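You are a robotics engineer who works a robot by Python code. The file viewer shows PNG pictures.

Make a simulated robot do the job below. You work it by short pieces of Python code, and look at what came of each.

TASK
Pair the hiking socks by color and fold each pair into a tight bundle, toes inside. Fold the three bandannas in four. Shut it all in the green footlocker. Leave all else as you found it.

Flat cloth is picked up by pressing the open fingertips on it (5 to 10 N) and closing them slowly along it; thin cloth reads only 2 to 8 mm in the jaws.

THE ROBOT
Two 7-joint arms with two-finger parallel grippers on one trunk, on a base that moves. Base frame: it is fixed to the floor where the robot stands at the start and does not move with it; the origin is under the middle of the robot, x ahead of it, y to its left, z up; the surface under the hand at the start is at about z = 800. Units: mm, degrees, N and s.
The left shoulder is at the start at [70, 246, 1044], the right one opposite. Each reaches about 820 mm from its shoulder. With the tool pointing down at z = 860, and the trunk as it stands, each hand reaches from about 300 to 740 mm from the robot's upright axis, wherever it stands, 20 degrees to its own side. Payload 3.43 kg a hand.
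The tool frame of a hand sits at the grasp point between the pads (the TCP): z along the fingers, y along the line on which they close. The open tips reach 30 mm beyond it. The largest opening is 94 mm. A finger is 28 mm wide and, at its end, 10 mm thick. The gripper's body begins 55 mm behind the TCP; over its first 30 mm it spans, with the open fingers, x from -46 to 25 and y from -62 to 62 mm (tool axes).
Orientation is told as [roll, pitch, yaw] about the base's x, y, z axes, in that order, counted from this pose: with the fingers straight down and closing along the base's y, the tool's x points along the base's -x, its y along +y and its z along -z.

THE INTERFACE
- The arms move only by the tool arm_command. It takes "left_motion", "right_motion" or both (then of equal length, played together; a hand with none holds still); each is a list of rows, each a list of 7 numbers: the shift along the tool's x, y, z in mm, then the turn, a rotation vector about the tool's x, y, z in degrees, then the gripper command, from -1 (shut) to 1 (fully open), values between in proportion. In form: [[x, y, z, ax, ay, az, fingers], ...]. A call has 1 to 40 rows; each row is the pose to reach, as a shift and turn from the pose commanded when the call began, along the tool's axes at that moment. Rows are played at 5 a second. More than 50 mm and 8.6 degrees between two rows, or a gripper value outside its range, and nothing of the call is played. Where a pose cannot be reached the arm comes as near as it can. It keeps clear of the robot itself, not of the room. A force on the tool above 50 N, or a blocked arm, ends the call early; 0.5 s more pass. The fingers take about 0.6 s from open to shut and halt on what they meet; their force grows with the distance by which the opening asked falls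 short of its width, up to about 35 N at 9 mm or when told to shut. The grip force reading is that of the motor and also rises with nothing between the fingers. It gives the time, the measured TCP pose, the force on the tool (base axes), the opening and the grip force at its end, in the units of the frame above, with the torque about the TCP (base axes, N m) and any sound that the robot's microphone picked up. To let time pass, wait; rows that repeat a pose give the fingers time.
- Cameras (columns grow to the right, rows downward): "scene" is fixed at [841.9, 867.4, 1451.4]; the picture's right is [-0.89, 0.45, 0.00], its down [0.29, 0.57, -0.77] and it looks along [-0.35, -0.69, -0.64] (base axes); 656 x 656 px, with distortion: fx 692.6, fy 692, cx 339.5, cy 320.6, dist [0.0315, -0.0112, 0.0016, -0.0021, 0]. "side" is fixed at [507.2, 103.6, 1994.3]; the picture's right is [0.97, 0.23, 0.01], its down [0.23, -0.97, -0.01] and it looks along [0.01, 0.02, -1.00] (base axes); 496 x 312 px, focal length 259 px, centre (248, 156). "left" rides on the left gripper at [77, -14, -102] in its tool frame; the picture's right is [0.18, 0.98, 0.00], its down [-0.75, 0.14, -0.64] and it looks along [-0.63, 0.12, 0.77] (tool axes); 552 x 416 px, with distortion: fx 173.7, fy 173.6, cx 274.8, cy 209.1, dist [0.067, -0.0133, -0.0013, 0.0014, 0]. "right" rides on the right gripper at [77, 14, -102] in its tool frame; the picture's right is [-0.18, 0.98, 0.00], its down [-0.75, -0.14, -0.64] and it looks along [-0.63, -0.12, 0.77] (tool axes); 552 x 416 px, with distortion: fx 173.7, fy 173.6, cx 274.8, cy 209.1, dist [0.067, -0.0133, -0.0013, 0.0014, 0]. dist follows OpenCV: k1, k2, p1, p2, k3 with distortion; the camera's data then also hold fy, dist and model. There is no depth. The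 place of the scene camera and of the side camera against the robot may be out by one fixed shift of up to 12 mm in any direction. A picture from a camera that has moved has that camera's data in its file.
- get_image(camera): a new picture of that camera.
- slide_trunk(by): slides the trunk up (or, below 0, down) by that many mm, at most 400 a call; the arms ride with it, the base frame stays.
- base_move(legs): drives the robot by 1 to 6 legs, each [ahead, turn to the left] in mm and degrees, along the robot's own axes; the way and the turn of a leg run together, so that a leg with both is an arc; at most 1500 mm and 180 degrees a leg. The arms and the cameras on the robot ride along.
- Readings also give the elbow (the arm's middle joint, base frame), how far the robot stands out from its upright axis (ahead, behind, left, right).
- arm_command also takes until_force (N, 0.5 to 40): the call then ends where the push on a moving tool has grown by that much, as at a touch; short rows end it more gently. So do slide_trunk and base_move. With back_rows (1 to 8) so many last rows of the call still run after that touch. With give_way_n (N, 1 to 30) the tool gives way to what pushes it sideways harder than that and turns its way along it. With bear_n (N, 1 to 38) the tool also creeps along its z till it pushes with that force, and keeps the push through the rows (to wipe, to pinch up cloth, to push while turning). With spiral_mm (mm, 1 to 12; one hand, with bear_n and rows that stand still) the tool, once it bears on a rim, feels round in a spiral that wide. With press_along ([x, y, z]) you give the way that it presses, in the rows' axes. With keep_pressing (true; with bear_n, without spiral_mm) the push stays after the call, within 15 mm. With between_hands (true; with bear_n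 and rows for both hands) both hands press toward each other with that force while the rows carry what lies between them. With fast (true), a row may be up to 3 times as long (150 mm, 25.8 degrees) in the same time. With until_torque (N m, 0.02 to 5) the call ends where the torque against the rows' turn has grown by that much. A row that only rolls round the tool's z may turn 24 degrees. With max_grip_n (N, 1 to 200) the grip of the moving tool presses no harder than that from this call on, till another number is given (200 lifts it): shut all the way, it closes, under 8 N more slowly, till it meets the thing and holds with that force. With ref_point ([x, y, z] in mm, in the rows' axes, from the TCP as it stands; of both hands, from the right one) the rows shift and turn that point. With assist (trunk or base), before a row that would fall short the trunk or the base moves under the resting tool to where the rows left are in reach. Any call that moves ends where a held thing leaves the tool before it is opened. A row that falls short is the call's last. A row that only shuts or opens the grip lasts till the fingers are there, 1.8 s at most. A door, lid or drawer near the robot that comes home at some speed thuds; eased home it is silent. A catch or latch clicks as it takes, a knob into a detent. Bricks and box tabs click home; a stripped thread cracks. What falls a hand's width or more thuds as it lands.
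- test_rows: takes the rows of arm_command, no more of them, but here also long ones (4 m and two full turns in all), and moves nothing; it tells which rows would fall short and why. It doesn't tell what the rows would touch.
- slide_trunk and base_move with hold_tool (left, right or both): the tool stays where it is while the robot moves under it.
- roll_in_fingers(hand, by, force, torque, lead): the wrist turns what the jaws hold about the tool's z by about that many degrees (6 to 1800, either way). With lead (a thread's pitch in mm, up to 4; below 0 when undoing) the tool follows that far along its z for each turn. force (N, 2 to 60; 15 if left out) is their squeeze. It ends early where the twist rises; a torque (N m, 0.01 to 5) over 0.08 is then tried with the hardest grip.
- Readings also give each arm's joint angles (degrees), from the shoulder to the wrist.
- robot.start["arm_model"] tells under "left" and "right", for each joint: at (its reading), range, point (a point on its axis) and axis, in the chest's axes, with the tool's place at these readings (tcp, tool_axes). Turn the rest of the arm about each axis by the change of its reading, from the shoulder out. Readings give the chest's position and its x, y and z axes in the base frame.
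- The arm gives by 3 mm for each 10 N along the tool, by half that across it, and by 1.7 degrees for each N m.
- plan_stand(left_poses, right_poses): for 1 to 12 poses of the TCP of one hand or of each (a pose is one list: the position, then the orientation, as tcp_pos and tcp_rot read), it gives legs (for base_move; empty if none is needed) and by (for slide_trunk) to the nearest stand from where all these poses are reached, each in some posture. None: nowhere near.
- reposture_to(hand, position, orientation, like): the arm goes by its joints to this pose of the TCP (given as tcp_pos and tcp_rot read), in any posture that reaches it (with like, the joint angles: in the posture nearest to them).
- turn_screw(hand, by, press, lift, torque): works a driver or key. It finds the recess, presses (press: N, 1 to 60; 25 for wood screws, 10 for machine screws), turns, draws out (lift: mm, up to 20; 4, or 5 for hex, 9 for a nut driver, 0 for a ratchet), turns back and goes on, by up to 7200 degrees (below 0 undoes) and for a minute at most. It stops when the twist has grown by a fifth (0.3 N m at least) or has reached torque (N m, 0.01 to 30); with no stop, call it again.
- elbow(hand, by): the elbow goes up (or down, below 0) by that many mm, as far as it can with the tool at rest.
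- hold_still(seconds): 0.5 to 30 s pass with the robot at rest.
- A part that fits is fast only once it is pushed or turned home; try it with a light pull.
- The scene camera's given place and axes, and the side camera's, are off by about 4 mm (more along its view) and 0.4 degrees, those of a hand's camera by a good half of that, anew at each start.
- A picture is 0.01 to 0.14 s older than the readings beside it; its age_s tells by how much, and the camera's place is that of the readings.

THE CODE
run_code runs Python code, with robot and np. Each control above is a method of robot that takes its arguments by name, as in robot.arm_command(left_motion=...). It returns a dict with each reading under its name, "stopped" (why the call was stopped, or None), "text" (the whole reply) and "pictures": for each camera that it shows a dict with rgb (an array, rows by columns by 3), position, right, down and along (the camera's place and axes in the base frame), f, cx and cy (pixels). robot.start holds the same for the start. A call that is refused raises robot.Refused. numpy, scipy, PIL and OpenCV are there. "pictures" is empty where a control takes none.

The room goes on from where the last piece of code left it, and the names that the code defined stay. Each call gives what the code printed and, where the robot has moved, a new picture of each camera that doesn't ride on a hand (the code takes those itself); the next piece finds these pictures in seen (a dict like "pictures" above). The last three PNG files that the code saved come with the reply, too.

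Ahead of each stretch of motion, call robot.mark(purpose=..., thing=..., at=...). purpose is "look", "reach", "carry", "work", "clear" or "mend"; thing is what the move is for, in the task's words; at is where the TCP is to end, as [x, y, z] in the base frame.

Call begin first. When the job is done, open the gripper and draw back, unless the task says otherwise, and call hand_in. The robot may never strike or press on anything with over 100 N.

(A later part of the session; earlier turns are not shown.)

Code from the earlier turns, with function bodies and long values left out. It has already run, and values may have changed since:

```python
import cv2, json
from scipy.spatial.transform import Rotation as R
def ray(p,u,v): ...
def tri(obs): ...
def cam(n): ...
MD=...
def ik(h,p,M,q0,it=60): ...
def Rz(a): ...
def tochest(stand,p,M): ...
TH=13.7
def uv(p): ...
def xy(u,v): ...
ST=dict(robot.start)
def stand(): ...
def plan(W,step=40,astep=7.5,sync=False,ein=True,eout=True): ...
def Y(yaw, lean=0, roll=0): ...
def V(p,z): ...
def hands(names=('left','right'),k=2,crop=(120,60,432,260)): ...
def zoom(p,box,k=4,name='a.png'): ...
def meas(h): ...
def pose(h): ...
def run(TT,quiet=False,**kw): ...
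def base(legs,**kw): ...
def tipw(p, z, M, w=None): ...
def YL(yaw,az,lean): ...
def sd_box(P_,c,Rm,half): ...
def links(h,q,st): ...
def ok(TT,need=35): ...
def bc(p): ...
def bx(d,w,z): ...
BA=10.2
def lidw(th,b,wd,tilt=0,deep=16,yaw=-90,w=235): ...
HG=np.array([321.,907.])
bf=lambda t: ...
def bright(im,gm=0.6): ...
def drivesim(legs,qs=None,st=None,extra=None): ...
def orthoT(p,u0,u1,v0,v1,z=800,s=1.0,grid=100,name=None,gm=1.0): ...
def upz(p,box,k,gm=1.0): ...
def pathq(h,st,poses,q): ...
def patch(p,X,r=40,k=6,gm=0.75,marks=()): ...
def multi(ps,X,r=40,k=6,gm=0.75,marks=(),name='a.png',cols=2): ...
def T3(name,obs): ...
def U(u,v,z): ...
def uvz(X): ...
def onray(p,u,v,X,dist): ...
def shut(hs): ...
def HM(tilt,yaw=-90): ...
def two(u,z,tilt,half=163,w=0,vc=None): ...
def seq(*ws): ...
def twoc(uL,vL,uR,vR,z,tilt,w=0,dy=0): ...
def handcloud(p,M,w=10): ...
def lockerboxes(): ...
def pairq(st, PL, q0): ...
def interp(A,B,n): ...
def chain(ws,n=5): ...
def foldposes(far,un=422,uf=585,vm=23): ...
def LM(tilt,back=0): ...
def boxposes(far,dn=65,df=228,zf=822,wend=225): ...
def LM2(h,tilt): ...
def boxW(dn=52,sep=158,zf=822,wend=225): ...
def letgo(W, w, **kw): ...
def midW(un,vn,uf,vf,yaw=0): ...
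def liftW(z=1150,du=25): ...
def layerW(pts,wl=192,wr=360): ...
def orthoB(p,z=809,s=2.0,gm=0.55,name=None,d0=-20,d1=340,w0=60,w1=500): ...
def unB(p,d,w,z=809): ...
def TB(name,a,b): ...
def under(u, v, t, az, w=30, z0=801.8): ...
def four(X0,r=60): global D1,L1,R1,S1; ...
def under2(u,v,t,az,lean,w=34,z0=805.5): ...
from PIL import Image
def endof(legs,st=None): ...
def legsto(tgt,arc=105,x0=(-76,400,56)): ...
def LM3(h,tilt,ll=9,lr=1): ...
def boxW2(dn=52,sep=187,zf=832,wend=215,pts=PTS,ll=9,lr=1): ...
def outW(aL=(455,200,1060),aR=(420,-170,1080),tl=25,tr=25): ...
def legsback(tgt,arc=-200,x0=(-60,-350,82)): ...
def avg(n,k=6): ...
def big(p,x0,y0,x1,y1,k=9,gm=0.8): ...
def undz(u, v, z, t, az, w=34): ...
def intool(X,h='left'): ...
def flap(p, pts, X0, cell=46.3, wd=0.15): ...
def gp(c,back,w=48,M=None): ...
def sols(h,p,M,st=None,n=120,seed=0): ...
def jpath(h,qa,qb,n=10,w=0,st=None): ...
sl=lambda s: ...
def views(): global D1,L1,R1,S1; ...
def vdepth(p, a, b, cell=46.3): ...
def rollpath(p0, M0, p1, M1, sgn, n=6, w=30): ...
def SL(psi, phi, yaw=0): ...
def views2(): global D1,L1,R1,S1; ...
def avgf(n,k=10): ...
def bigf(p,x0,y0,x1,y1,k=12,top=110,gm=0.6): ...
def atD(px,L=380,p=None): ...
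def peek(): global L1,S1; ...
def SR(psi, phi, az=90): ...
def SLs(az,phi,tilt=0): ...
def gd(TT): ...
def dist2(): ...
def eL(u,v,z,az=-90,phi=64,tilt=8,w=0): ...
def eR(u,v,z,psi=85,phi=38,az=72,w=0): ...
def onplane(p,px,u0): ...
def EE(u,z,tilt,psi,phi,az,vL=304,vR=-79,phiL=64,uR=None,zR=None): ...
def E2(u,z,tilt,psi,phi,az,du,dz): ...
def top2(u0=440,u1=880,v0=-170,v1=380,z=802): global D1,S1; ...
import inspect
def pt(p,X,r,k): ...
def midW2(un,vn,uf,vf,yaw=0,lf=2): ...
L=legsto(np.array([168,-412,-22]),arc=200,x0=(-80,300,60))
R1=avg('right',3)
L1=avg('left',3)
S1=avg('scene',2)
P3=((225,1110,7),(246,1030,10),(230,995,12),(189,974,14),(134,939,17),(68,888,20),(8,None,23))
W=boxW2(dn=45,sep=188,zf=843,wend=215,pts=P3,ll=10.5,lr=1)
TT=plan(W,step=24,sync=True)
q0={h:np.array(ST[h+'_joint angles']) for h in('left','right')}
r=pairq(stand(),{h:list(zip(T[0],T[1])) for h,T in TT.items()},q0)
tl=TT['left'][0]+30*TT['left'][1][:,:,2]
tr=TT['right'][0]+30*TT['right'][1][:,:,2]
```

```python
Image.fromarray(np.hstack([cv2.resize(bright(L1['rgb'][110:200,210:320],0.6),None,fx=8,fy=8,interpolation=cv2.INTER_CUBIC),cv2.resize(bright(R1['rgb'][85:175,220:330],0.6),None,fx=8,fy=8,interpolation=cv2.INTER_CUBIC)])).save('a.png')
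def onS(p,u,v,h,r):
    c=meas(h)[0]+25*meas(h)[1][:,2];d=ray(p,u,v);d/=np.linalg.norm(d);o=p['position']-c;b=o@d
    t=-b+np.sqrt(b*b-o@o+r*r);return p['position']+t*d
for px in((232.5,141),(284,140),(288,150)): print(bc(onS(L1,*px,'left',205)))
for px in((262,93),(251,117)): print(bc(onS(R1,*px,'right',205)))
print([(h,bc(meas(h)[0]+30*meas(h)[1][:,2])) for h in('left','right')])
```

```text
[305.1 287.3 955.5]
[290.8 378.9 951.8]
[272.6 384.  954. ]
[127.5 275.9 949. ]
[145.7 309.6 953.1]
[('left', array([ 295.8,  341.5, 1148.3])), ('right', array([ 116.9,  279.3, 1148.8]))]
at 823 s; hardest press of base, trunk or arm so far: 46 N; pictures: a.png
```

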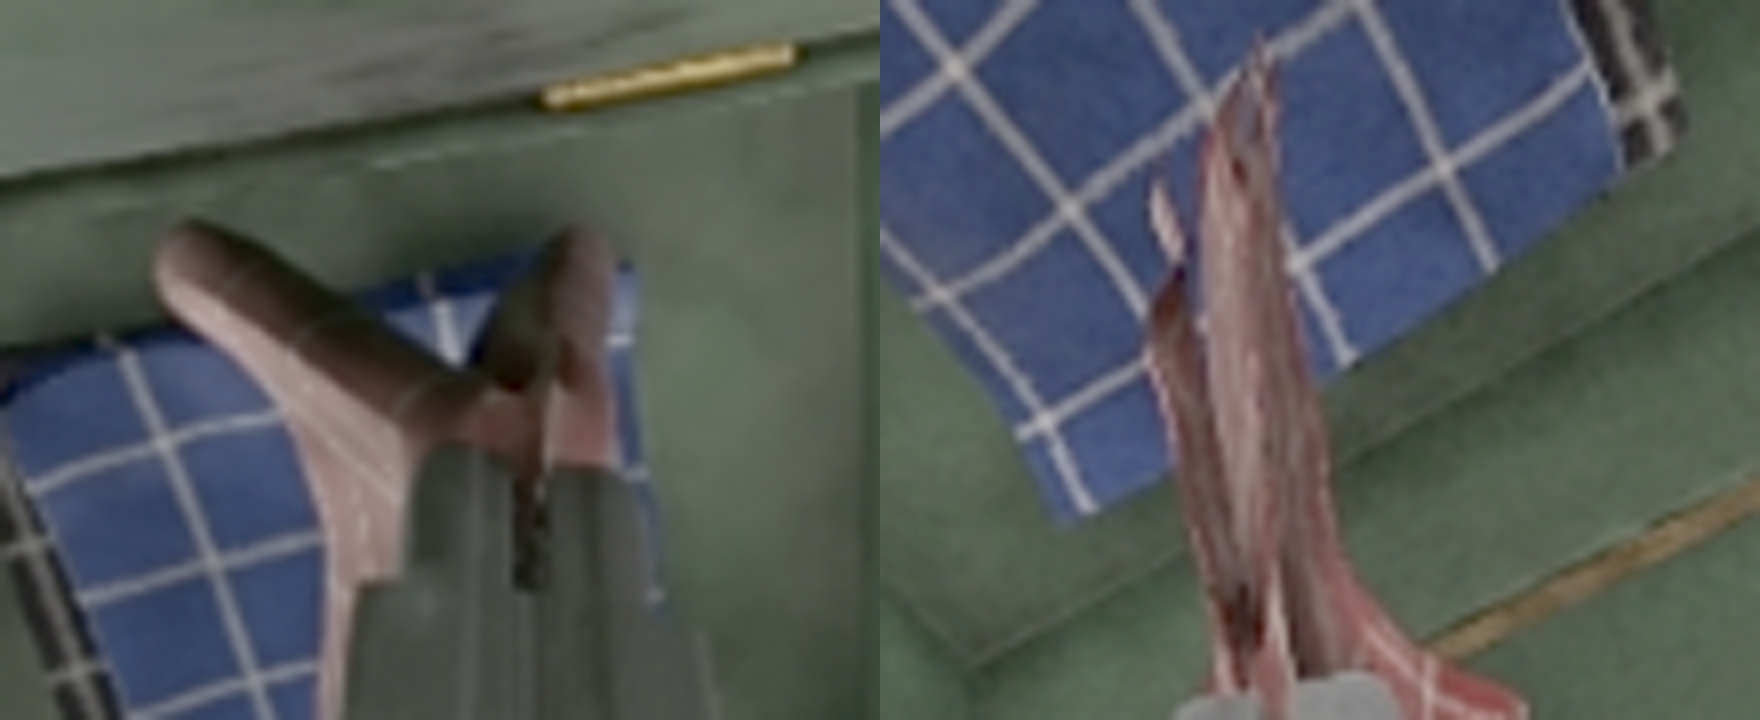

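```python
P4=((200,1112,10),(226,1066,18),(240,1042,22))
W=boxW2(dn=45,sep=188,zf=843,wend=215,pts=P4,ll=10.5,lr=1)
TT=plan(W,step=24,sync=True)
r=pairq(stand(),{h:list(zip(T[0],T[1])) for h,T in TT.items()},q0);print(r[:4])
P5=((243,1022,23),(230,996,23),(189,974,23),(134,939,23),(68,888,23),(8,None,24))
W5={h:[tipw(bx(45+(188 if h=='left' else 0),215+w,0)[:2],z or 843,LM3(h,t,10.5,1),0) for (w,z,t) in P5] for h in('left','right')}
print(pairq(stand(),{h:chain([W[h][-1]]+W5[h],4) for h in W},r[4])[:4])
if ok(TT,need=5) and r[2]>8 and r[3][0]>8:
    robot.mark(purpose='carry',thing='red bandanna',at=[float(x) for x in W5['right'][-1][0]])
    run(TT)
    S1=cam('scene');zoom(S1,(0,0,260,260),4,'z.png');hands(crop=(160,60,400,260),k=4)
```

```text
(0.5, 7, 15, (53, 'left', 'lid'))
(0.5, 6, 16, (13, 'right', 'front'))
left n 12 maxerr 0.4 qend [126. -16.  39.  65. -14. -47. -99.] qmin [ 126.  -16.   39.   57.  -14.  -83. -114.] qmax [134.  -5.  43.  65.  -5. -47. -94.] clear lid 92 elbow end [ 584. -251. 1361.]
right n 12 maxerr 0.5 qend [ 128.   40.   57.  124.   64.  107. -158.] qmin [ 125.   30.   57.  115.   64.   96. -161.] qmax [ 132.   47.   82.  127.   78.  108. -127.] clear postR 147 elbow end [ 467. -800. 1352.]
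TEST every row is in reach
t 825.8 stopped: None base [262.4, -351.7, -8.4] chest [261.7, -352.5, 1218.9]
  left [818.8, -565.6, 1069.3] [22.2, 9.9, -165.9] F [0.8, 1.0, 0.2] w 1.8 gf 34.8 q [124.7, -14.8, 41.3, 64.9, -18.4, -48.3, -96.3] el [589.0, -246.0, 1357.0]
  right [639.9, -598.2, 1069.7] [-21.9, 0.9, 9.7] F [-0.3, 0.1, 0.0] w 2.2 gf 18.1 q [128.2, 39.8, 56.7, 124.3, 65.1, 106.7, -157.7] el [465.0, -800.0, 1353.0]
  > left joints allow a turn about the tool's z of: [100.0, -30.0]
  > right joints allow a turn about the tool's z of: [360.0, -20.0]
  > hardest press of base, trunk or arm so far: 46 N
  > stops so far: 1
at 826 s; hardest press of base, trunk or arm so far: 46 N; pictures: scene, side, z.png, h.png
```

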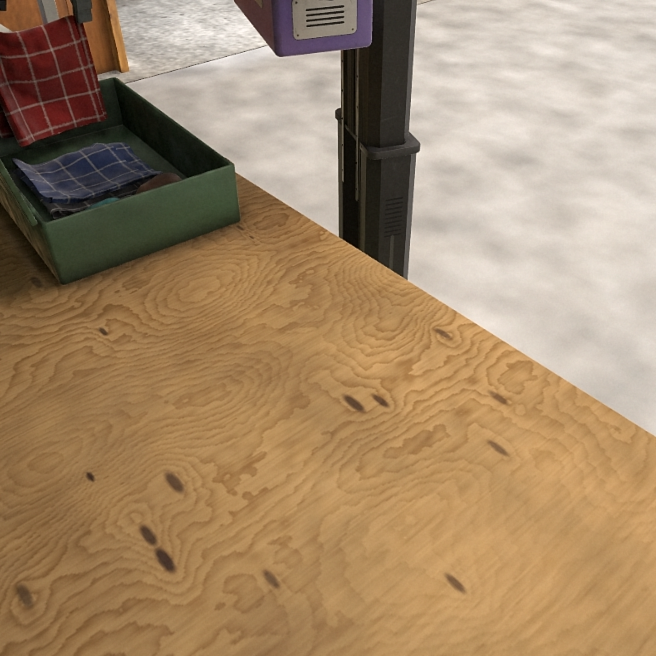

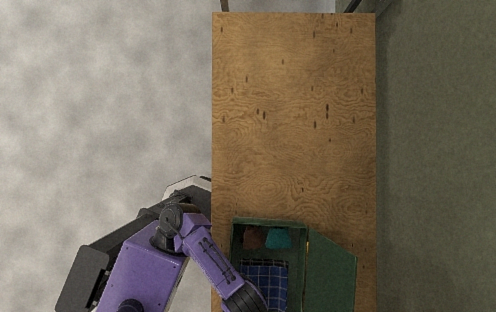

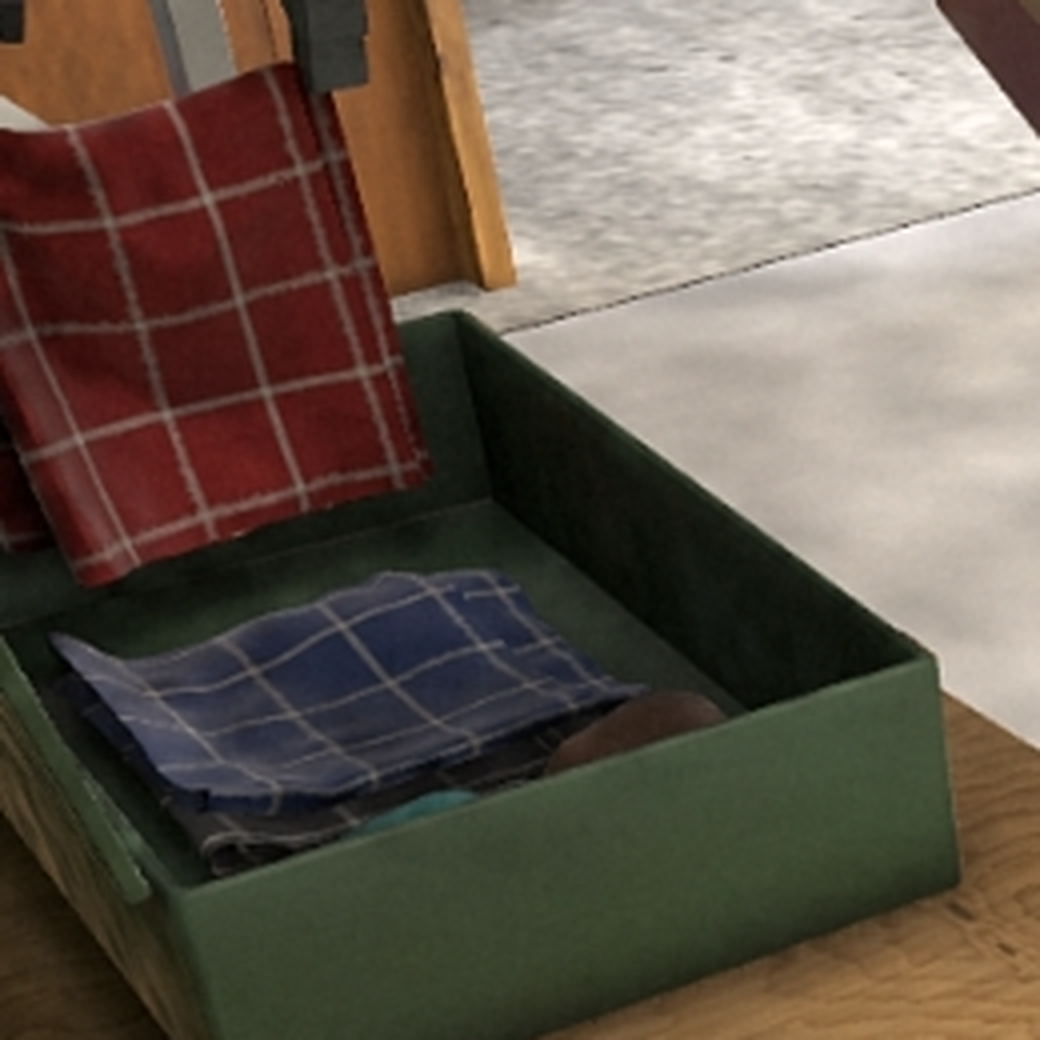

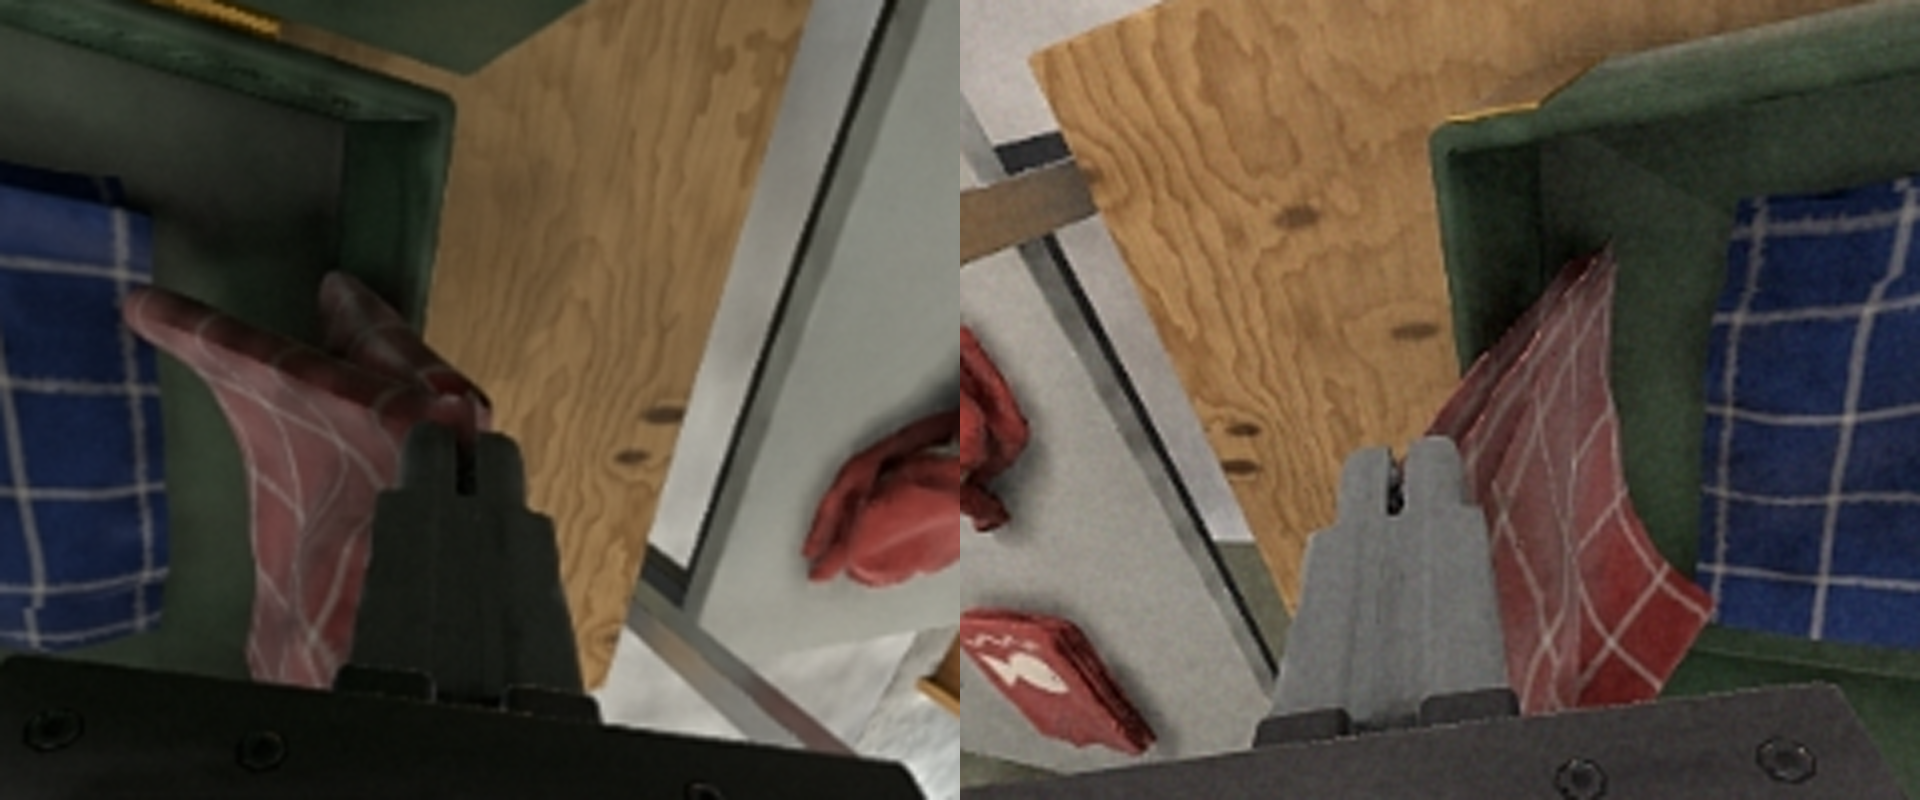

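```python
X=tri([(L1,193.5,136.3),(R1,348.2,212),(S1,21.5,146)]);print(X,bc(X[0]))
X=tri([(R1,322.5,122),(S1,107.5,118.5)]);print(X,bc(X[0]))
print([(h,bc(meas(h)[0]+30*meas(h)[1][:,2])) for h in('left','right')])
```

```text
(array([ 814.3, -519.7,  854.7]), [2.9, 2.0, 4.3]) [230.9 398.4 854.7]
(array([ 644.1, -601. ,  845.4]), [2.5, 2.5]) [ 49.  448.3 845.4]
[('left', array([ 232.7,  455.3, 1041.9])), ('right', array([  44.8,  455.9, 1041.9]))]
at 826 s; hardest press of base, trunk or arm so far: 46 N; pictures: none, as the robot has not moved
```

```python
P5=((453,1016,18),(432,1002,13),(398,998,11),(350,989,13),(300,965,16),(256,924,19),(228,878,22),(214,843,23))
W5={h:[tipw(bx(45+(188 if h=='left' else 0),w,0)[:2],z,LM3(h,t,10.5,1),0) for (w,z,t) in P5] for h in('left','right')}
TT=plan(W5,step=22,sync=True)
q0={h:np.array(ST[h+'_joint angles']) for h in('left','right')}
r=pairq(stand(),{h:list(zip(T[0],T[1])) for h,T in TT.items()},q0);print(r[:4])
if ok(TT,need=5) and r[2]>8 and r[3][0]>8:
    robot.mark(purpose='carry',thing='red bandanna',at=[float(x) for x in W5['right'][-1][0]])
    run(TT)
    S1=cam('scene');zoom(S1,(0,40,260,300),4,'z.png');hands(crop=(0,0,552,330),k=1.7)
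```

```text
(0.5, 5, 16, (13, 'left', 'lid'))
left n 18 maxerr 0.3 qend [ 121.    2.   16.  105.  -46.    4. -111.] qmin [ 121.  -18.   16.   61.  -46.  -55. -111.] qmax [133.   3.  41. 106. -18.   4. -94.] clear locker 25 elbow end [ 627. -155. 1344.]
right n 18 maxerr 0.5 qend [  94.  -10.   59.   95.   61.   97. -124.] qmin [  94.  -10.   57.   95.   61.   97. -157.] qmax [ 126.   43.   67.  125.   69.  105. -124.] clear locker 27 elbow end [ 584. -571. 1222.]
TEST every row is in reach
t 830.6 stopped: None base [262.5, -351.7, -8.4] chest [261.7, -352.2, 1219.6]
  left [776.1, -327.8, 870.6] [23.1, 9.7, -165.9] F [0.8, 0.3, 0.5] w 1.8 gf 34.9 q [121.2, 1.3, 15.2, 105.1, -51.7, 3.7, -104.6] el [626.0, -159.0, 1345.0]
  right [597.3, -359.8, 870.8] [-22.8, 0.9, 9.6] F [-0.6, -0.8, 0.3] w 1.8 gf 17.9 q [94.0, -10.3, 58.7, 94.9, 61.3, 96.7, -123.7] el [584.0, -572.0, 1224.0]
  > left joints allow a turn about the tool's z of: [100.0, -360.0]
  > right joints allow a turn about the tool's z of: [350.0, -50.0]
  > hardest press of base, trunk or arm so far: 46 N
  > stops so far: 1
at 831 s; hardest press of base, trunk or arm so far: 46 N; pictures: scene, side, z.png, h.png
```

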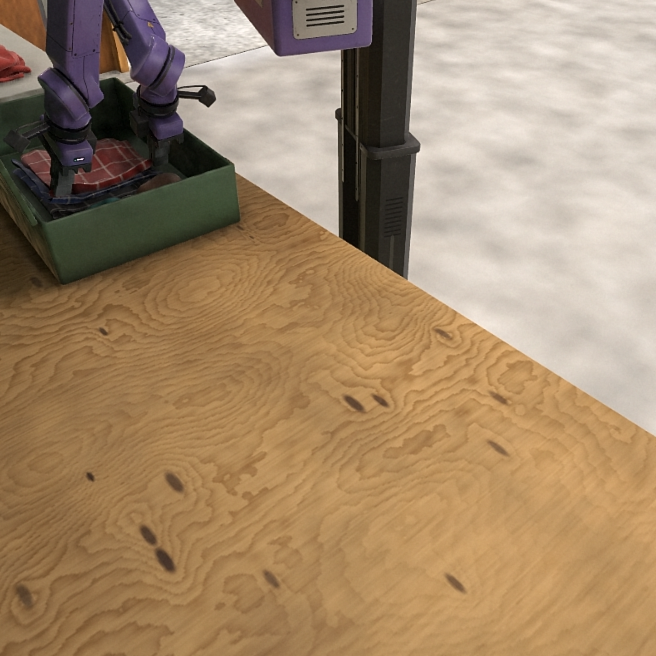

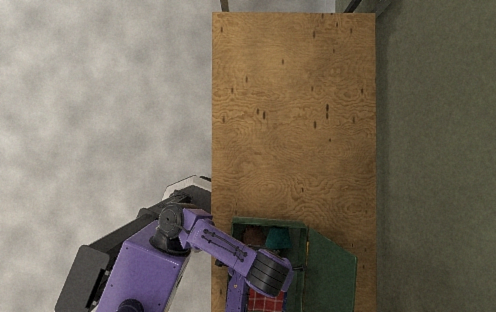

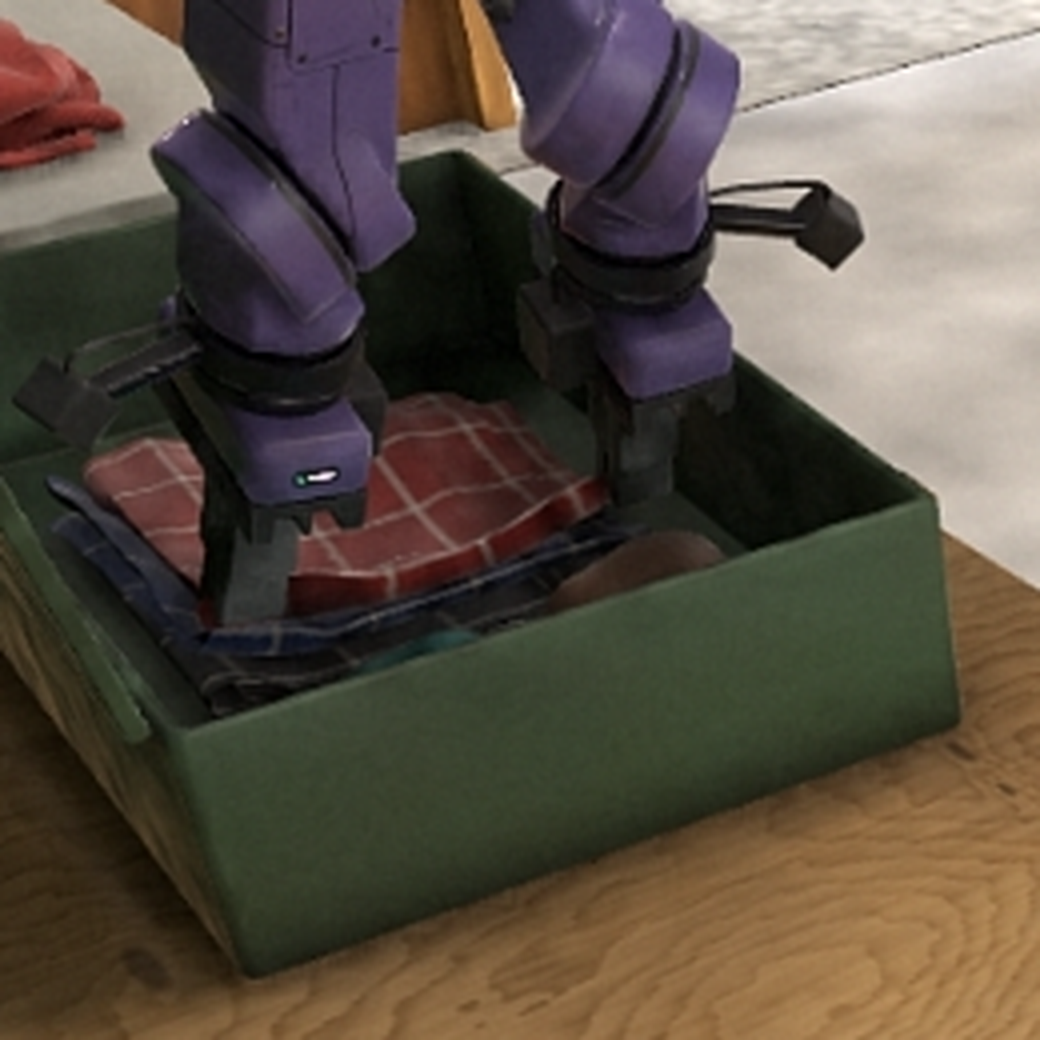

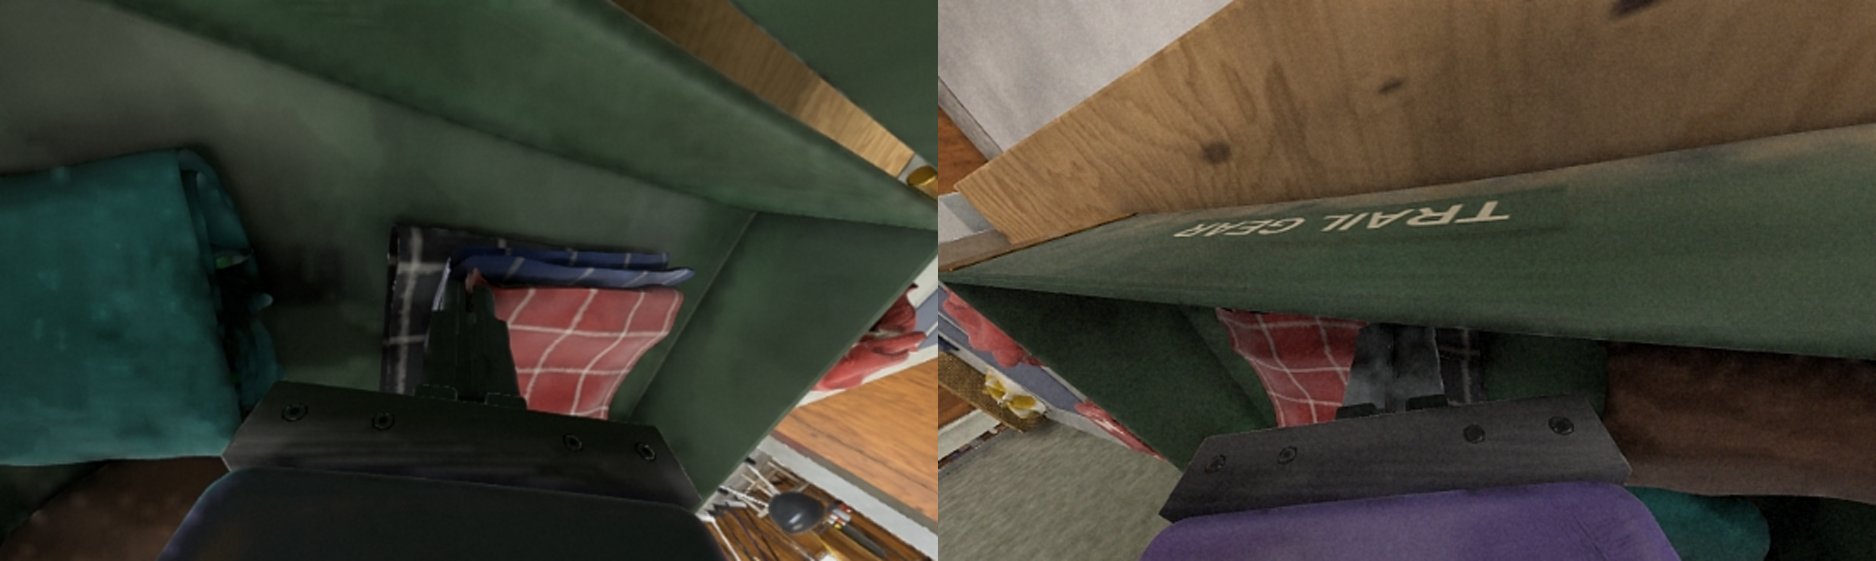

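```python
L1=avg('left',4);S1=avg('scene',4)
Image.fromarray(np.hstack([cv2.resize(bright(L1['rgb'][130:250,240:420],0.55),None,fx=6,fy=6,interpolation=cv2.INTER_CUBIC),cv2.resize(bright(S1['rgb'][125:215,0:100],0.55),None,fx=8,fy=8,interpolation=cv2.INTER_CUBIC)])).save('a.png')
X=tri([(L1,683/1.7,293/1.7),(S1,82/4,40+470/4)]);print(X,bc(X[0]))
X=tri([(L1,695/1.7,271/1.7),(S1,48/4,40+483/4)]);print(X,bc(X[0]))
```

```text
(array([ 826.4, -539.1,  824.9]), [0.1, 0.1]) [239.4 419.6 824.9]
(array([ 843.4, -536.6,  823.5]), [0.8, 0.8]) [256.5 420.2 823.5]
at 831 s; hardest press of base, trunk or arm so far: 46 N; pictures: a.png
```

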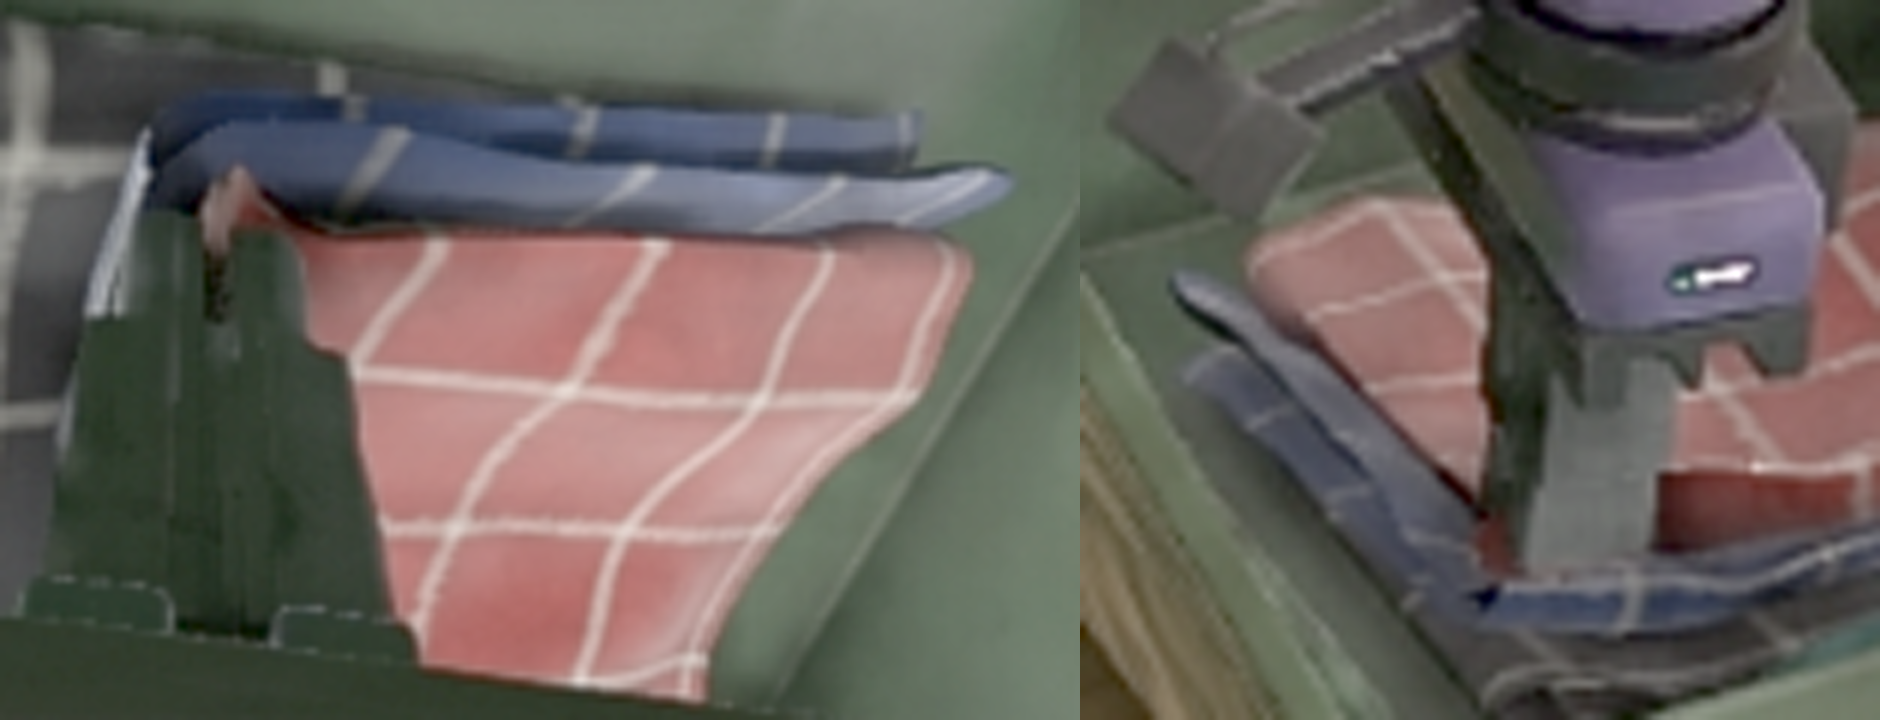

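```python
R1=avg('right',4);D1=avg('side',6)
ims=[orthoB(p,z=835,s=2.6,w0=170,w1=460,d0=10,d1=290) for p in(L1,S1,R1,D1)]
Image.fromarray(np.vstack([np.hstack(ims[:2]),np.hstack(ims[2:])])).save('o.png')
for a,b in [((908,395),(1383,205)),((762,403),(1452,278))]:
    X=tri([(L1,240+a[0]/6,130+a[1]/6),(S1,(b[0]-1080)/8,125+b[1]/8)]);print(X[1],bc(X[0]))
```

```text
[0.1, 0.1] [205.8 414.8 831.3]
[0.1, 0.1] [208.2 356.5 835.8]
at 831 s; hardest press of base, trunk or arm so far: 46 N; pictures: o.png
```

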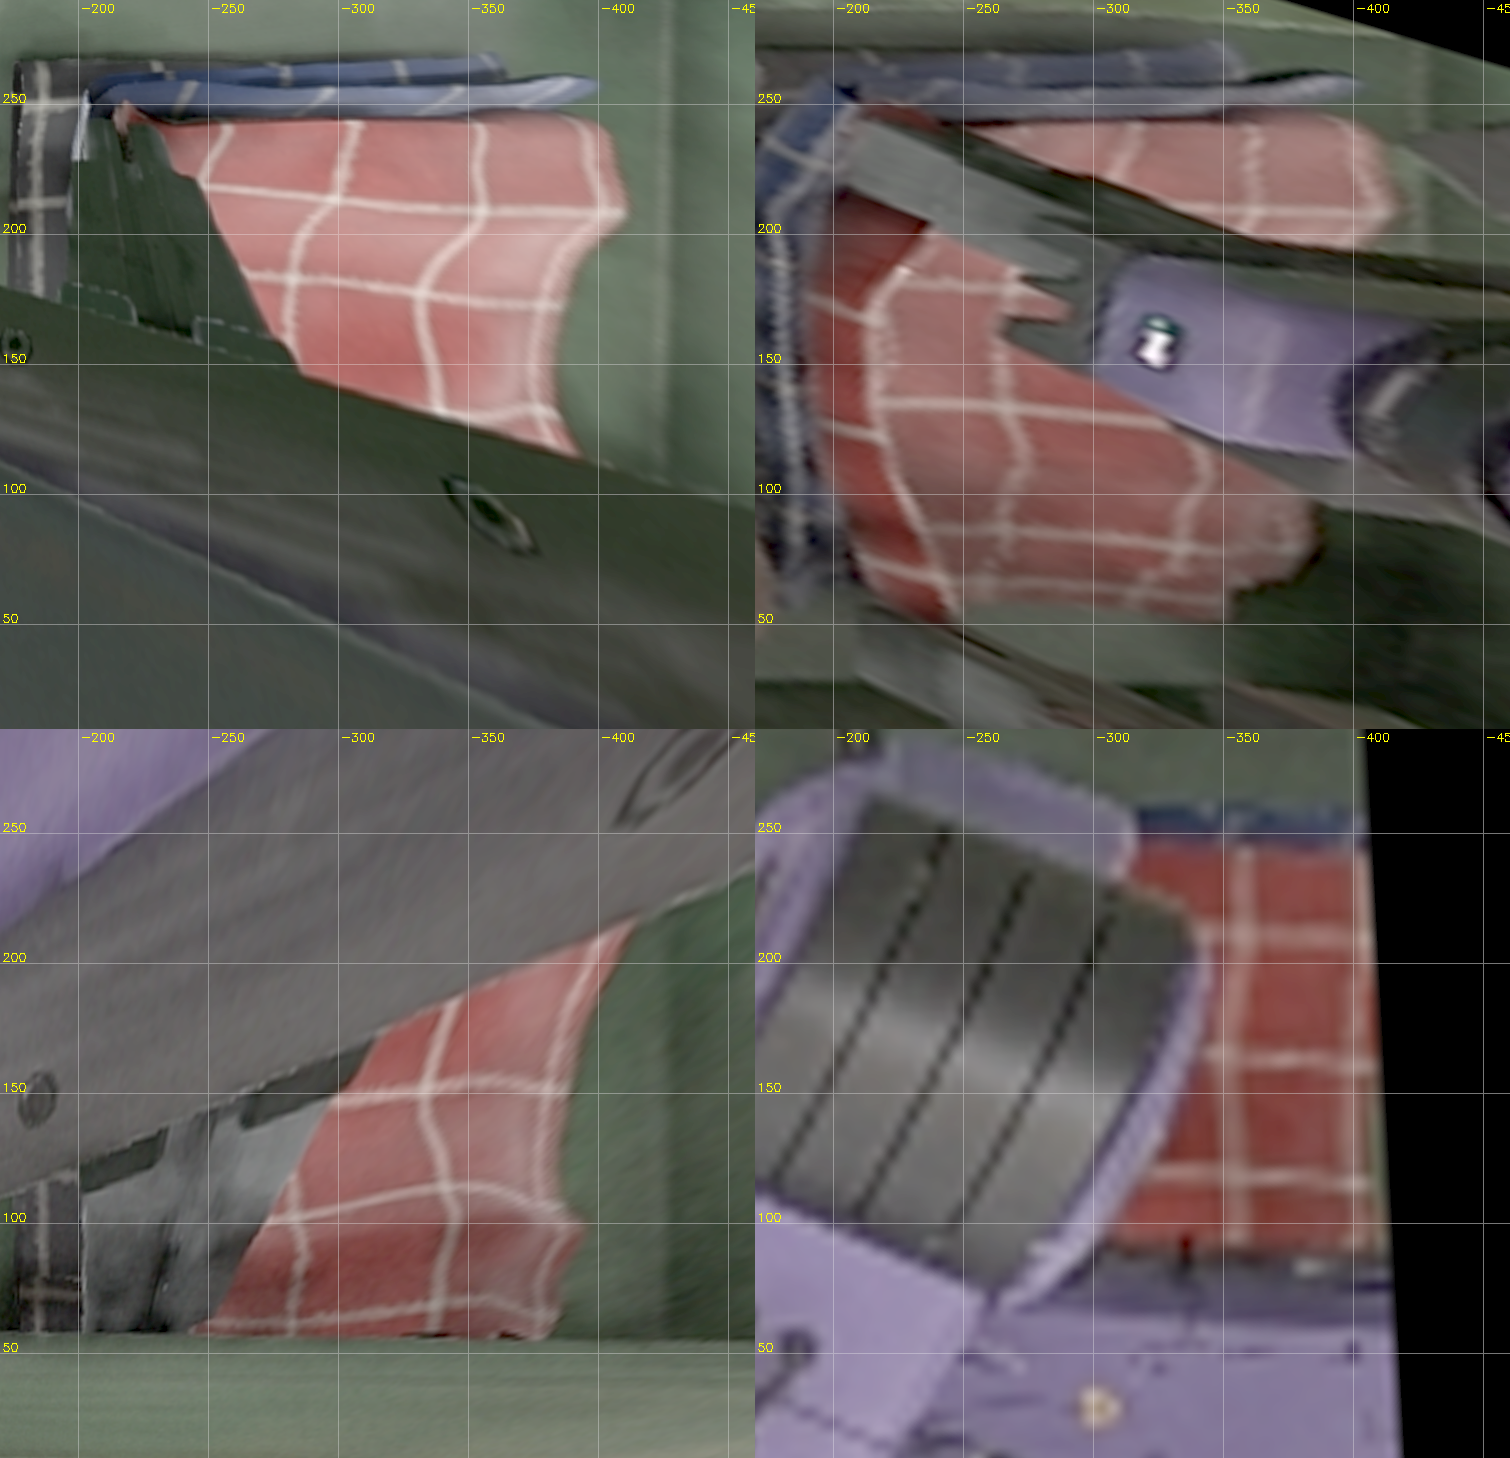

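```python
for th in(101.5,60,30,0):
    p,M,_=lidw(th,bf(th),0,25,deep=15,w=245);B=Rz(-BA)
    print(th,bc(p),'z',(B@M[:,2]).round(2),'y',(B@M[:,1]).round(2),'x',(B@M[:,0]).round(2))
```

```text
101.5 [ 423.7  238.7 1200.3] z [-0.  -0.4 -0.9] y [ 1.  0. -0.] x [-0.   0.9 -0.4]
60 [ 207.8  238.7 1197.1] z [ 0.3 -0.4 -0.9] y [0.9 0.  0.3] x [ 0.1  0.9 -0.4]
30 [  80.7  238.7 1104.1] z [ 0.5 -0.4 -0.8] y [0.8 0.  0.6] x [ 0.2  0.9 -0.3]
0 [ 16.4 238.7 960.6] z [ 0.7 -0.4 -0.6] y [0.7 0.  0.7] x [ 0.3  0.9 -0.3]
at 831 s; hardest press of base, trunk or arm so far: 46 N; pictures: none, as the robot has not moved
```

```python
st=stand()
def lidbox(th):
    c,s=np.cos(np.radians(th)),np.sin(np.radians(th))
    r=np.array([-161.,6.]);d=HG+np.array([c*r[0]+s*r[1],-s*r[0]+c*r[1]])
    A=Rz(BA)@R.from_rotvec([0,np.radians(th),0]).as_matrix()
    return (bx(d[0],246,d[1]),A,np.array([161.,248,7]))
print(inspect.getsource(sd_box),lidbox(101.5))
def evalid(h,st,yaw,tilt0,tilt1,b0,b1,w,qs):
    res=[]
    ths=np.linspace(101.5,0,16)
    for q in qs:
        err=0;mg=999;cl=999;Q=[]
        for th in ths:
            s=th/101.5;p,M,_=lidw(th,b0+(b1-b0)*s,0,tilt0+(tilt1-tilt0)*s,deep=15,yaw=yaw,w=w)
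            q,e=ik(h,*tochest(st,p,M),q);err=max(err,e);rg=MD[h]['rg'];mg=min(mg,(q-rg[:,0]).min(),(rg[:,1]-q).min());Q.append(q)
            pts,rad=links(h,q,st);cl=min(cl,(sd_box(pts,*lidbox(th))-rad).min())
            if err>2: break
        res.append((round(float(err),1),round(mg),round(cl),Q[0].round(0),Q[-1].round(0),round(np.abs(np.diff(Q,axis=0)).max()) if len(Q)>1 else 0))
    return res
for h in('left','right'):
  for yaw in(-90,90):
    for tilt in((0,20,35) if h=='left' else (0,-20,-35)):
        p,M,_=lidw(101.5,102,0,tilt,deep=15,yaw=yaw,w=250)
        qs=sols(h,p,M,st,n=25)
        rr=evalid(h,st,yaw,tilt,tilt,15,102,250,qs)
        print(h,yaw,tilt,len(qs),[r for r in rr if r[0]<2][:3])
```

```text
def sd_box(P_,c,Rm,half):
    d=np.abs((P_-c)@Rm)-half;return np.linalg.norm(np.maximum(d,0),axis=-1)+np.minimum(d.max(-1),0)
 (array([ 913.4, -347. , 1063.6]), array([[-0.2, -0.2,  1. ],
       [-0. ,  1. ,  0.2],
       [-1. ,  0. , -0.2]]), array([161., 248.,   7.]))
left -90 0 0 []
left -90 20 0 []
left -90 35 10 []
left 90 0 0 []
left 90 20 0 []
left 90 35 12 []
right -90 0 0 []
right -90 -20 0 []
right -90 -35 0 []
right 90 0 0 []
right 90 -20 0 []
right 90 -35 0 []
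at 831 s; hardest press of base, trunk or arm so far: 46 N; pictures: none, as the robot has not moved
```

```python
def moved(legs,dz=0):
    e=endof(legs);p=xy(e[0],e[1]);return (p[0],p[1],e[2]+TH,stand()[3]+dz)
seeds=[np.array(a,float) for a in([99,29,104,44,-56,-103,11],[130,-5,43,56,-8,-84,-117],[110,10,60,50,-20,-90,-30],[130,10,40,50,-10,-90,-30])]
for legs,dz in(([[0,0]],0),([[0,-10]],0),([[0,-20]],0),([[40,-10]],0),([[0,-10]],80),([[0,0]],80)):
    s2=moved(legs,dz)
    for t1,t0,b0 in((25,0,20),(32,0,20),(25,10,25),(25,25,25)):
        p,M,_=lidw(101.5,101,0,t1,deep=15,yaw=-90,w=250)
        qs=[]
        for q in seeds:
            for i in range(3): q,e=ik('left',*tochest(s2,p,M),q)
            if e<1: qs.append(q)
        rr=evalid('left',s2,-90,t0,t1,b0,101,250,qs)
        print(legs,dz,(t1,t0,b0),len(qs),[r for r in rr if r[0]<2][:2])
```

```text
[[0, 0]] 0 (25, 0, 20) 0 []
[[0, 0]] 0 (32, 0, 20) 4 [(0.1, 17, 40, array([  98.,   12.,  112.,   28.,  -47., -108.,  -18.]), array([  97.,   11.,   72.,  124.,  -76., -104.,   77.]), 21), (0.4, 3, 40, array([116.,   6.,  33.,  28.,  25., -93., -37.]), array([149., -20.,  51., 124., -57., -39.,  52.]), 22)]
[[0, 0]] 0 (25, 10, 25) 0 []
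[[0, 0]] 0 (25, 25, 25) 0 []
[[0, -10]] 0 (25, 0, 20) 4 [(0.3, 9, 43, array([  97.,   33.,  109.,   51.,  -45., -113.,   -4.]), array([  96.,   21.,   72.,  132.,  -75., -109.,   86.]), 13), (0.4, 3, 48, array([131.,  17.,  19.,  51.,  21., -85., -38.]), array([156., -20.,  46., 132., -55., -31.,  54.]), 20)]
[[0, -10]] 0 (32, 0, 20) 4 [(0.1, 9, 40, array([  94.,   37.,  111.,   56.,  -46., -106.,   -7.]), array([  96.,   21.,   72.,  132.,  -75., -109.,   86.]), 12), (0.3, 3, 40, array([133.,  22.,  21.,  56.,  21., -78., -43.]), array([156., -20.,  46., 132., -55., -31.,  54.]), 18)]
[[0, -10]] 0 (25, 10, 25) 4 [(1.4, 3, 42, array([  97.,   33.,  109.,   51.,  -45., -113.,   -4.]), array([  91.,   25.,   71.,  139.,  -90., -111.,   90.]), 14), (1.5, 3, 48, array([131.,  17.,  19.,  51.,  21., -85., -38.]), array([157., -20.,  47., 139., -92., -31.,  91.]), 21)]
[[0, -10]] 0 (25, 25, 25) 4 []
[[0, -20]] 0 (25, 0, 20) 4 []
[[0, -20]] 0 (32, 0, 20) 4 []
[[0, -20]] 0 (25, 10, 25) 4 []
[[0, -20]] 0 (25, 25, 25) 4 []
[[40, -10]] 0 (25, 0, 20) 4 [(0.1, 4, 34, array([  95.,   42.,  108.,   68.,  -44., -111.,    3.]), array([  98.,   17.,   70.,  136.,  -73., -108.,   94.]), 10), (0.1, 3, 48, array([142.,  20.,  16.,  68.,  19., -77., -41.]), array([158., -20.,  52., 136., -57., -33.,  64.]), 18)]
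[[40, -10]] 0 (32, 0, 20) 4 [(0.2, 3, 34, array([  92.,   46.,  111.,   72.,  -45., -103.,   -1.]), array([  98.,   17.,   70.,  136.,  -73., -109.,   94.]), 9), (0.1, 3, 40, array([143.,  25.,  17.,  72.,  19., -71., -45.]), array([158., -20.,  52., 136., -57., -33.,  64.]), 16)]
[[40, -10]] 0 (25, 10, 25) 4 []
[[40, -10]] 0 (25, 25, 25) 4 []
[[0, -10]] 80 (25, 0, 20) 4 [(0.1, 11, 48, array([  88.,   37.,  108.,   58.,  -52., -102.,   -9.]), array([  81.,   21.,   67.,  126.,  -91., -108.,   85.]), 13), (0.4, 3, 48, array([127.,  19.,  18.,  58.,  17., -72., -46.]), array([132., -20.,  40., 126., -84., -42.,  82.]), 35)]
[[0, -10]] 80 (32, 0, 20) 4 [(0.2, 9, 40, array([ 85.,  41., 110.,  63., -51., -95., -13.]), array([  81.,   21.,   68.,  126.,  -91., -109.,   85.]), 12), (0.3, 3, 40, array([128.,  23.,  20.,  62.,  18., -66., -52.]), array([131., -20.,  40., 126., -84., -42.,  82.]), 37)]
[[0, -10]] 80 (25, 10, 25) 4 [(0.1, 5, 48, array([  88.,   37.,  108.,   58.,  -52., -102.,   -9.]), array([  76.,   26.,   66.,  132., -108., -110.,   86.]), 13), (0.5, 3, 48, array([127.,  19.,  18.,  58.,  17., -72., -46.]), array([ 130.,  -20.,   39.,  132., -107.,  -50.,  107.]), 43)]
[[0, -10]] 80 (25, 25, 25) 4 []
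[[0, 0]] 80 (25, 0, 20) 4 [(0.1, 19, 48, array([  92.,   12.,  108.,   32.,  -52., -103.,  -19.]), array([  84.,   10.,   66.,  118.,  -90., -102.,   76.]), 21), (0.4, 3, 48, array([112.,   4.,  28.,  32.,  20., -86., -40.]), array([126., -20.,  45., 118., -81., -50.,  72.]), 32)]
[[0, 0]] 80 (32, 0, 20) 4 [(0.2, 18, 40, array([ 88.,  18., 110.,  40., -52., -98., -21.]), array([  84.,   10.,   66.,  118.,  -90., -102.,   76.]), 17), (0.5, 3, 40, array([114.,   9.,  30.,  40.,  21., -78., -46.]), array([126., -20.,  45., 118., -81., -50.,  72.]), 38)]
[[0, 0]] 80 (25, 10, 25) 4 [(0.1, 13, 48, array([  92.,   12.,  108.,   32.,  -52., -103.,  -19.]), array([  80.,   15.,   66.,  125., -107., -103.,   78.]), 22), (0.5, 3, 48, array([112.,   4.,  28.,  32.,  20., -86., -40.]), array([ 126.,  -20.,   44.,  125., -104.,  -52.,   94.]), 71)]
[[0, 0]] 80 (25, 25, 25) 4 [(0.1, 6, 48, array([  92.,   12.,  108.,   32.,  -52., -103.,  -19.]), array([  67.,   30.,   70.,  132., -134.,  -92.,   65.]), 23), (0.4, 3, 48, array([112.,   4.,  28.,  32.,  20., -86., -40.]), array([126., -20.,  37., 132.,  14.,  54., -87.]), 23)]
at 831 s; hardest press of base, trunk or arm so far: 46 N; pictures: none, as the robot has not moved
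```

```python
import re
t=robot.start['text']
print([l for l in t.split('\n') if re.search('trunk|chest|slide',l,re.I)][:12])
print([l for l in ST['text'].split('\n') if re.search('trunk|chest|slide|stands',l,re.I)][:12])
print([k for k in ST.keys()])
```

```text
['trunk travel left (down, up): [-624.0, 216.0]', 'chest position: [0.1, 0.1, 1044.2]', 'chest axes: [[1.0, 0.0, -0.0002], [0.0, 1.0, -0.0001], [0.0002, 0.0001, 1.0]]']
['trunk travel left (down, up): [-799.0, 41.0]', 'stands out: [560.0, 270.0, 310.0, 310.0]', 'chest position: [261.7, -352.2, 1219.6]', 'chest axes: [[0.9892, -0.1464, -0.0002], [0.1464, 0.9892, -0.0001], [0.0002, 0.0001, 1.0]]', 'hardest press of base, trunk or arm so far: 46 N']
['stopped', 'text', 'time_s', 'left_tcp_pos', 'left_tcp_rot', 'left_wrist_force', 'left_ft_torque', 'left_grip_width', 'left_gripper_force', 'left_joint angles', 'left_elbow', 'right_tcp_pos', 'right_tcp_rot', 'right_wrist_force', 'right_ft_torque', 'right_grip_width', 'right_gripper_force', 'right_joint angles', 'right_elbow', 'trunk travel left (down, up)', 'robot x, y, heading', 'stands out', 'chest position', 'chest axes', 'pictures', 'arm_model', "left joints allow a turn about the tool's z of", "right joints allow a turn about the tool's z of", 'left_mean force', 'right_mean force', 'the right forearm leant on something, up to 53 N', 'hardest press of base, trunk or arm so far', 'stops so far', 'stopped in row 17 (right hand)', 'the right forearm leant on something, up to 4 N', 'stopped in row 10 (left hand)', 'stopped in row 2 (left hand)', 'cut short']
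at 831 s; hardest press of base, trunk or arm so far: 46 N; pictures: none, as the robot has not moved
```

```python
st=stand();W={}
p,M=pose('left');Me=YL(BA-100,BA+90,20)
sl=lambda M,Me,s:R.from_rotvec(s*R.from_matrix(Me@M.T).as_rotvec()).as_matrix()@M
W['left']=[(p-42*M[:,2]+0,M,26),tipw(bx(216,180,0)[:2],965,sl(M,Me,.22),30),tipw(bx(215,200,0)[:2],1040,sl(M,Me,.6),30),tipw(bx(225,215,0)[:2],1110,Me,28)]
p,M=pose('right');e=np.array(st[:2])+(Rz(st[2])@np.array([350,-290,0.]))[:2];Me=Y(st[2]-65,0)
W['right']=[(p-42*M[:,2],M,26),tipw(bx(46,240,0)[:2],965,sl(M,Me,.2),30),tipw(bx(10,380,0)[:2],1020,sl(M,Me,.62),36),tipw(e,1030,Me,40)]
print(bc(V(e,1030)))
TT=letgo(W,24,sync=True,step=34)
q0={h:np.array(ST[h+'_joint angles']) for h in('left','right')}
r=pairq(stand(),{h:list(zip(T[0],T[1])) for h,T in TT.items()},q0);print(r)
good=ok(TT,need=5);print(good)
drivesim([[0,-9]],qs=r[4])
```

```text
[ -44.2  522.2 1030. ]
(0.4, 7, 10, (13, 'left', 'lid'), {'left': array([154. ,  14.2,  24.7, 103.8,   5.6, -53. , -46.9]), 'right': array([ 120.2,   85.5,   65.6,  137.4,   58.9,  112.7, -100.4])})
left n 17 maxerr 0.4 qend [154.  14.  25. 104.   6. -53. -47.] qmin [ 121.    1.   15.  104.  -52.  -53. -105.] qmax [154.  19.  25. 119.   6.   4. -47.] clear locker 25 elbow end [ 523.  -82. 1463.]
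right n 17 maxerr 0.4 qend [ 120.   86.   66.  137.   59.  113. -100.] qmin [  94.  -12.   59.   95.   59.   97. -126.] qmax [120.  86.  73. 137.  69. 113. -96.] clear locker 27 elbow end [ 301. -897. 1234.]
TEST every row is in reach
True
end 262 -352 -17 uv [ 171. -404.] [((75, 262, -352, -11), ('left', 'lid')), ((119, 262, -352, -11), ('right', 'locker')), ((172, 262, -352, -17), ('body', 'locker')), ((176, 262, -352, -17), ('right', 'postR')), ((189, 262, -352, -11), ('left', 'locker'))]
at 831 s; hardest press of base, trunk or arm so far: 46 N; pictures: scene, side
```

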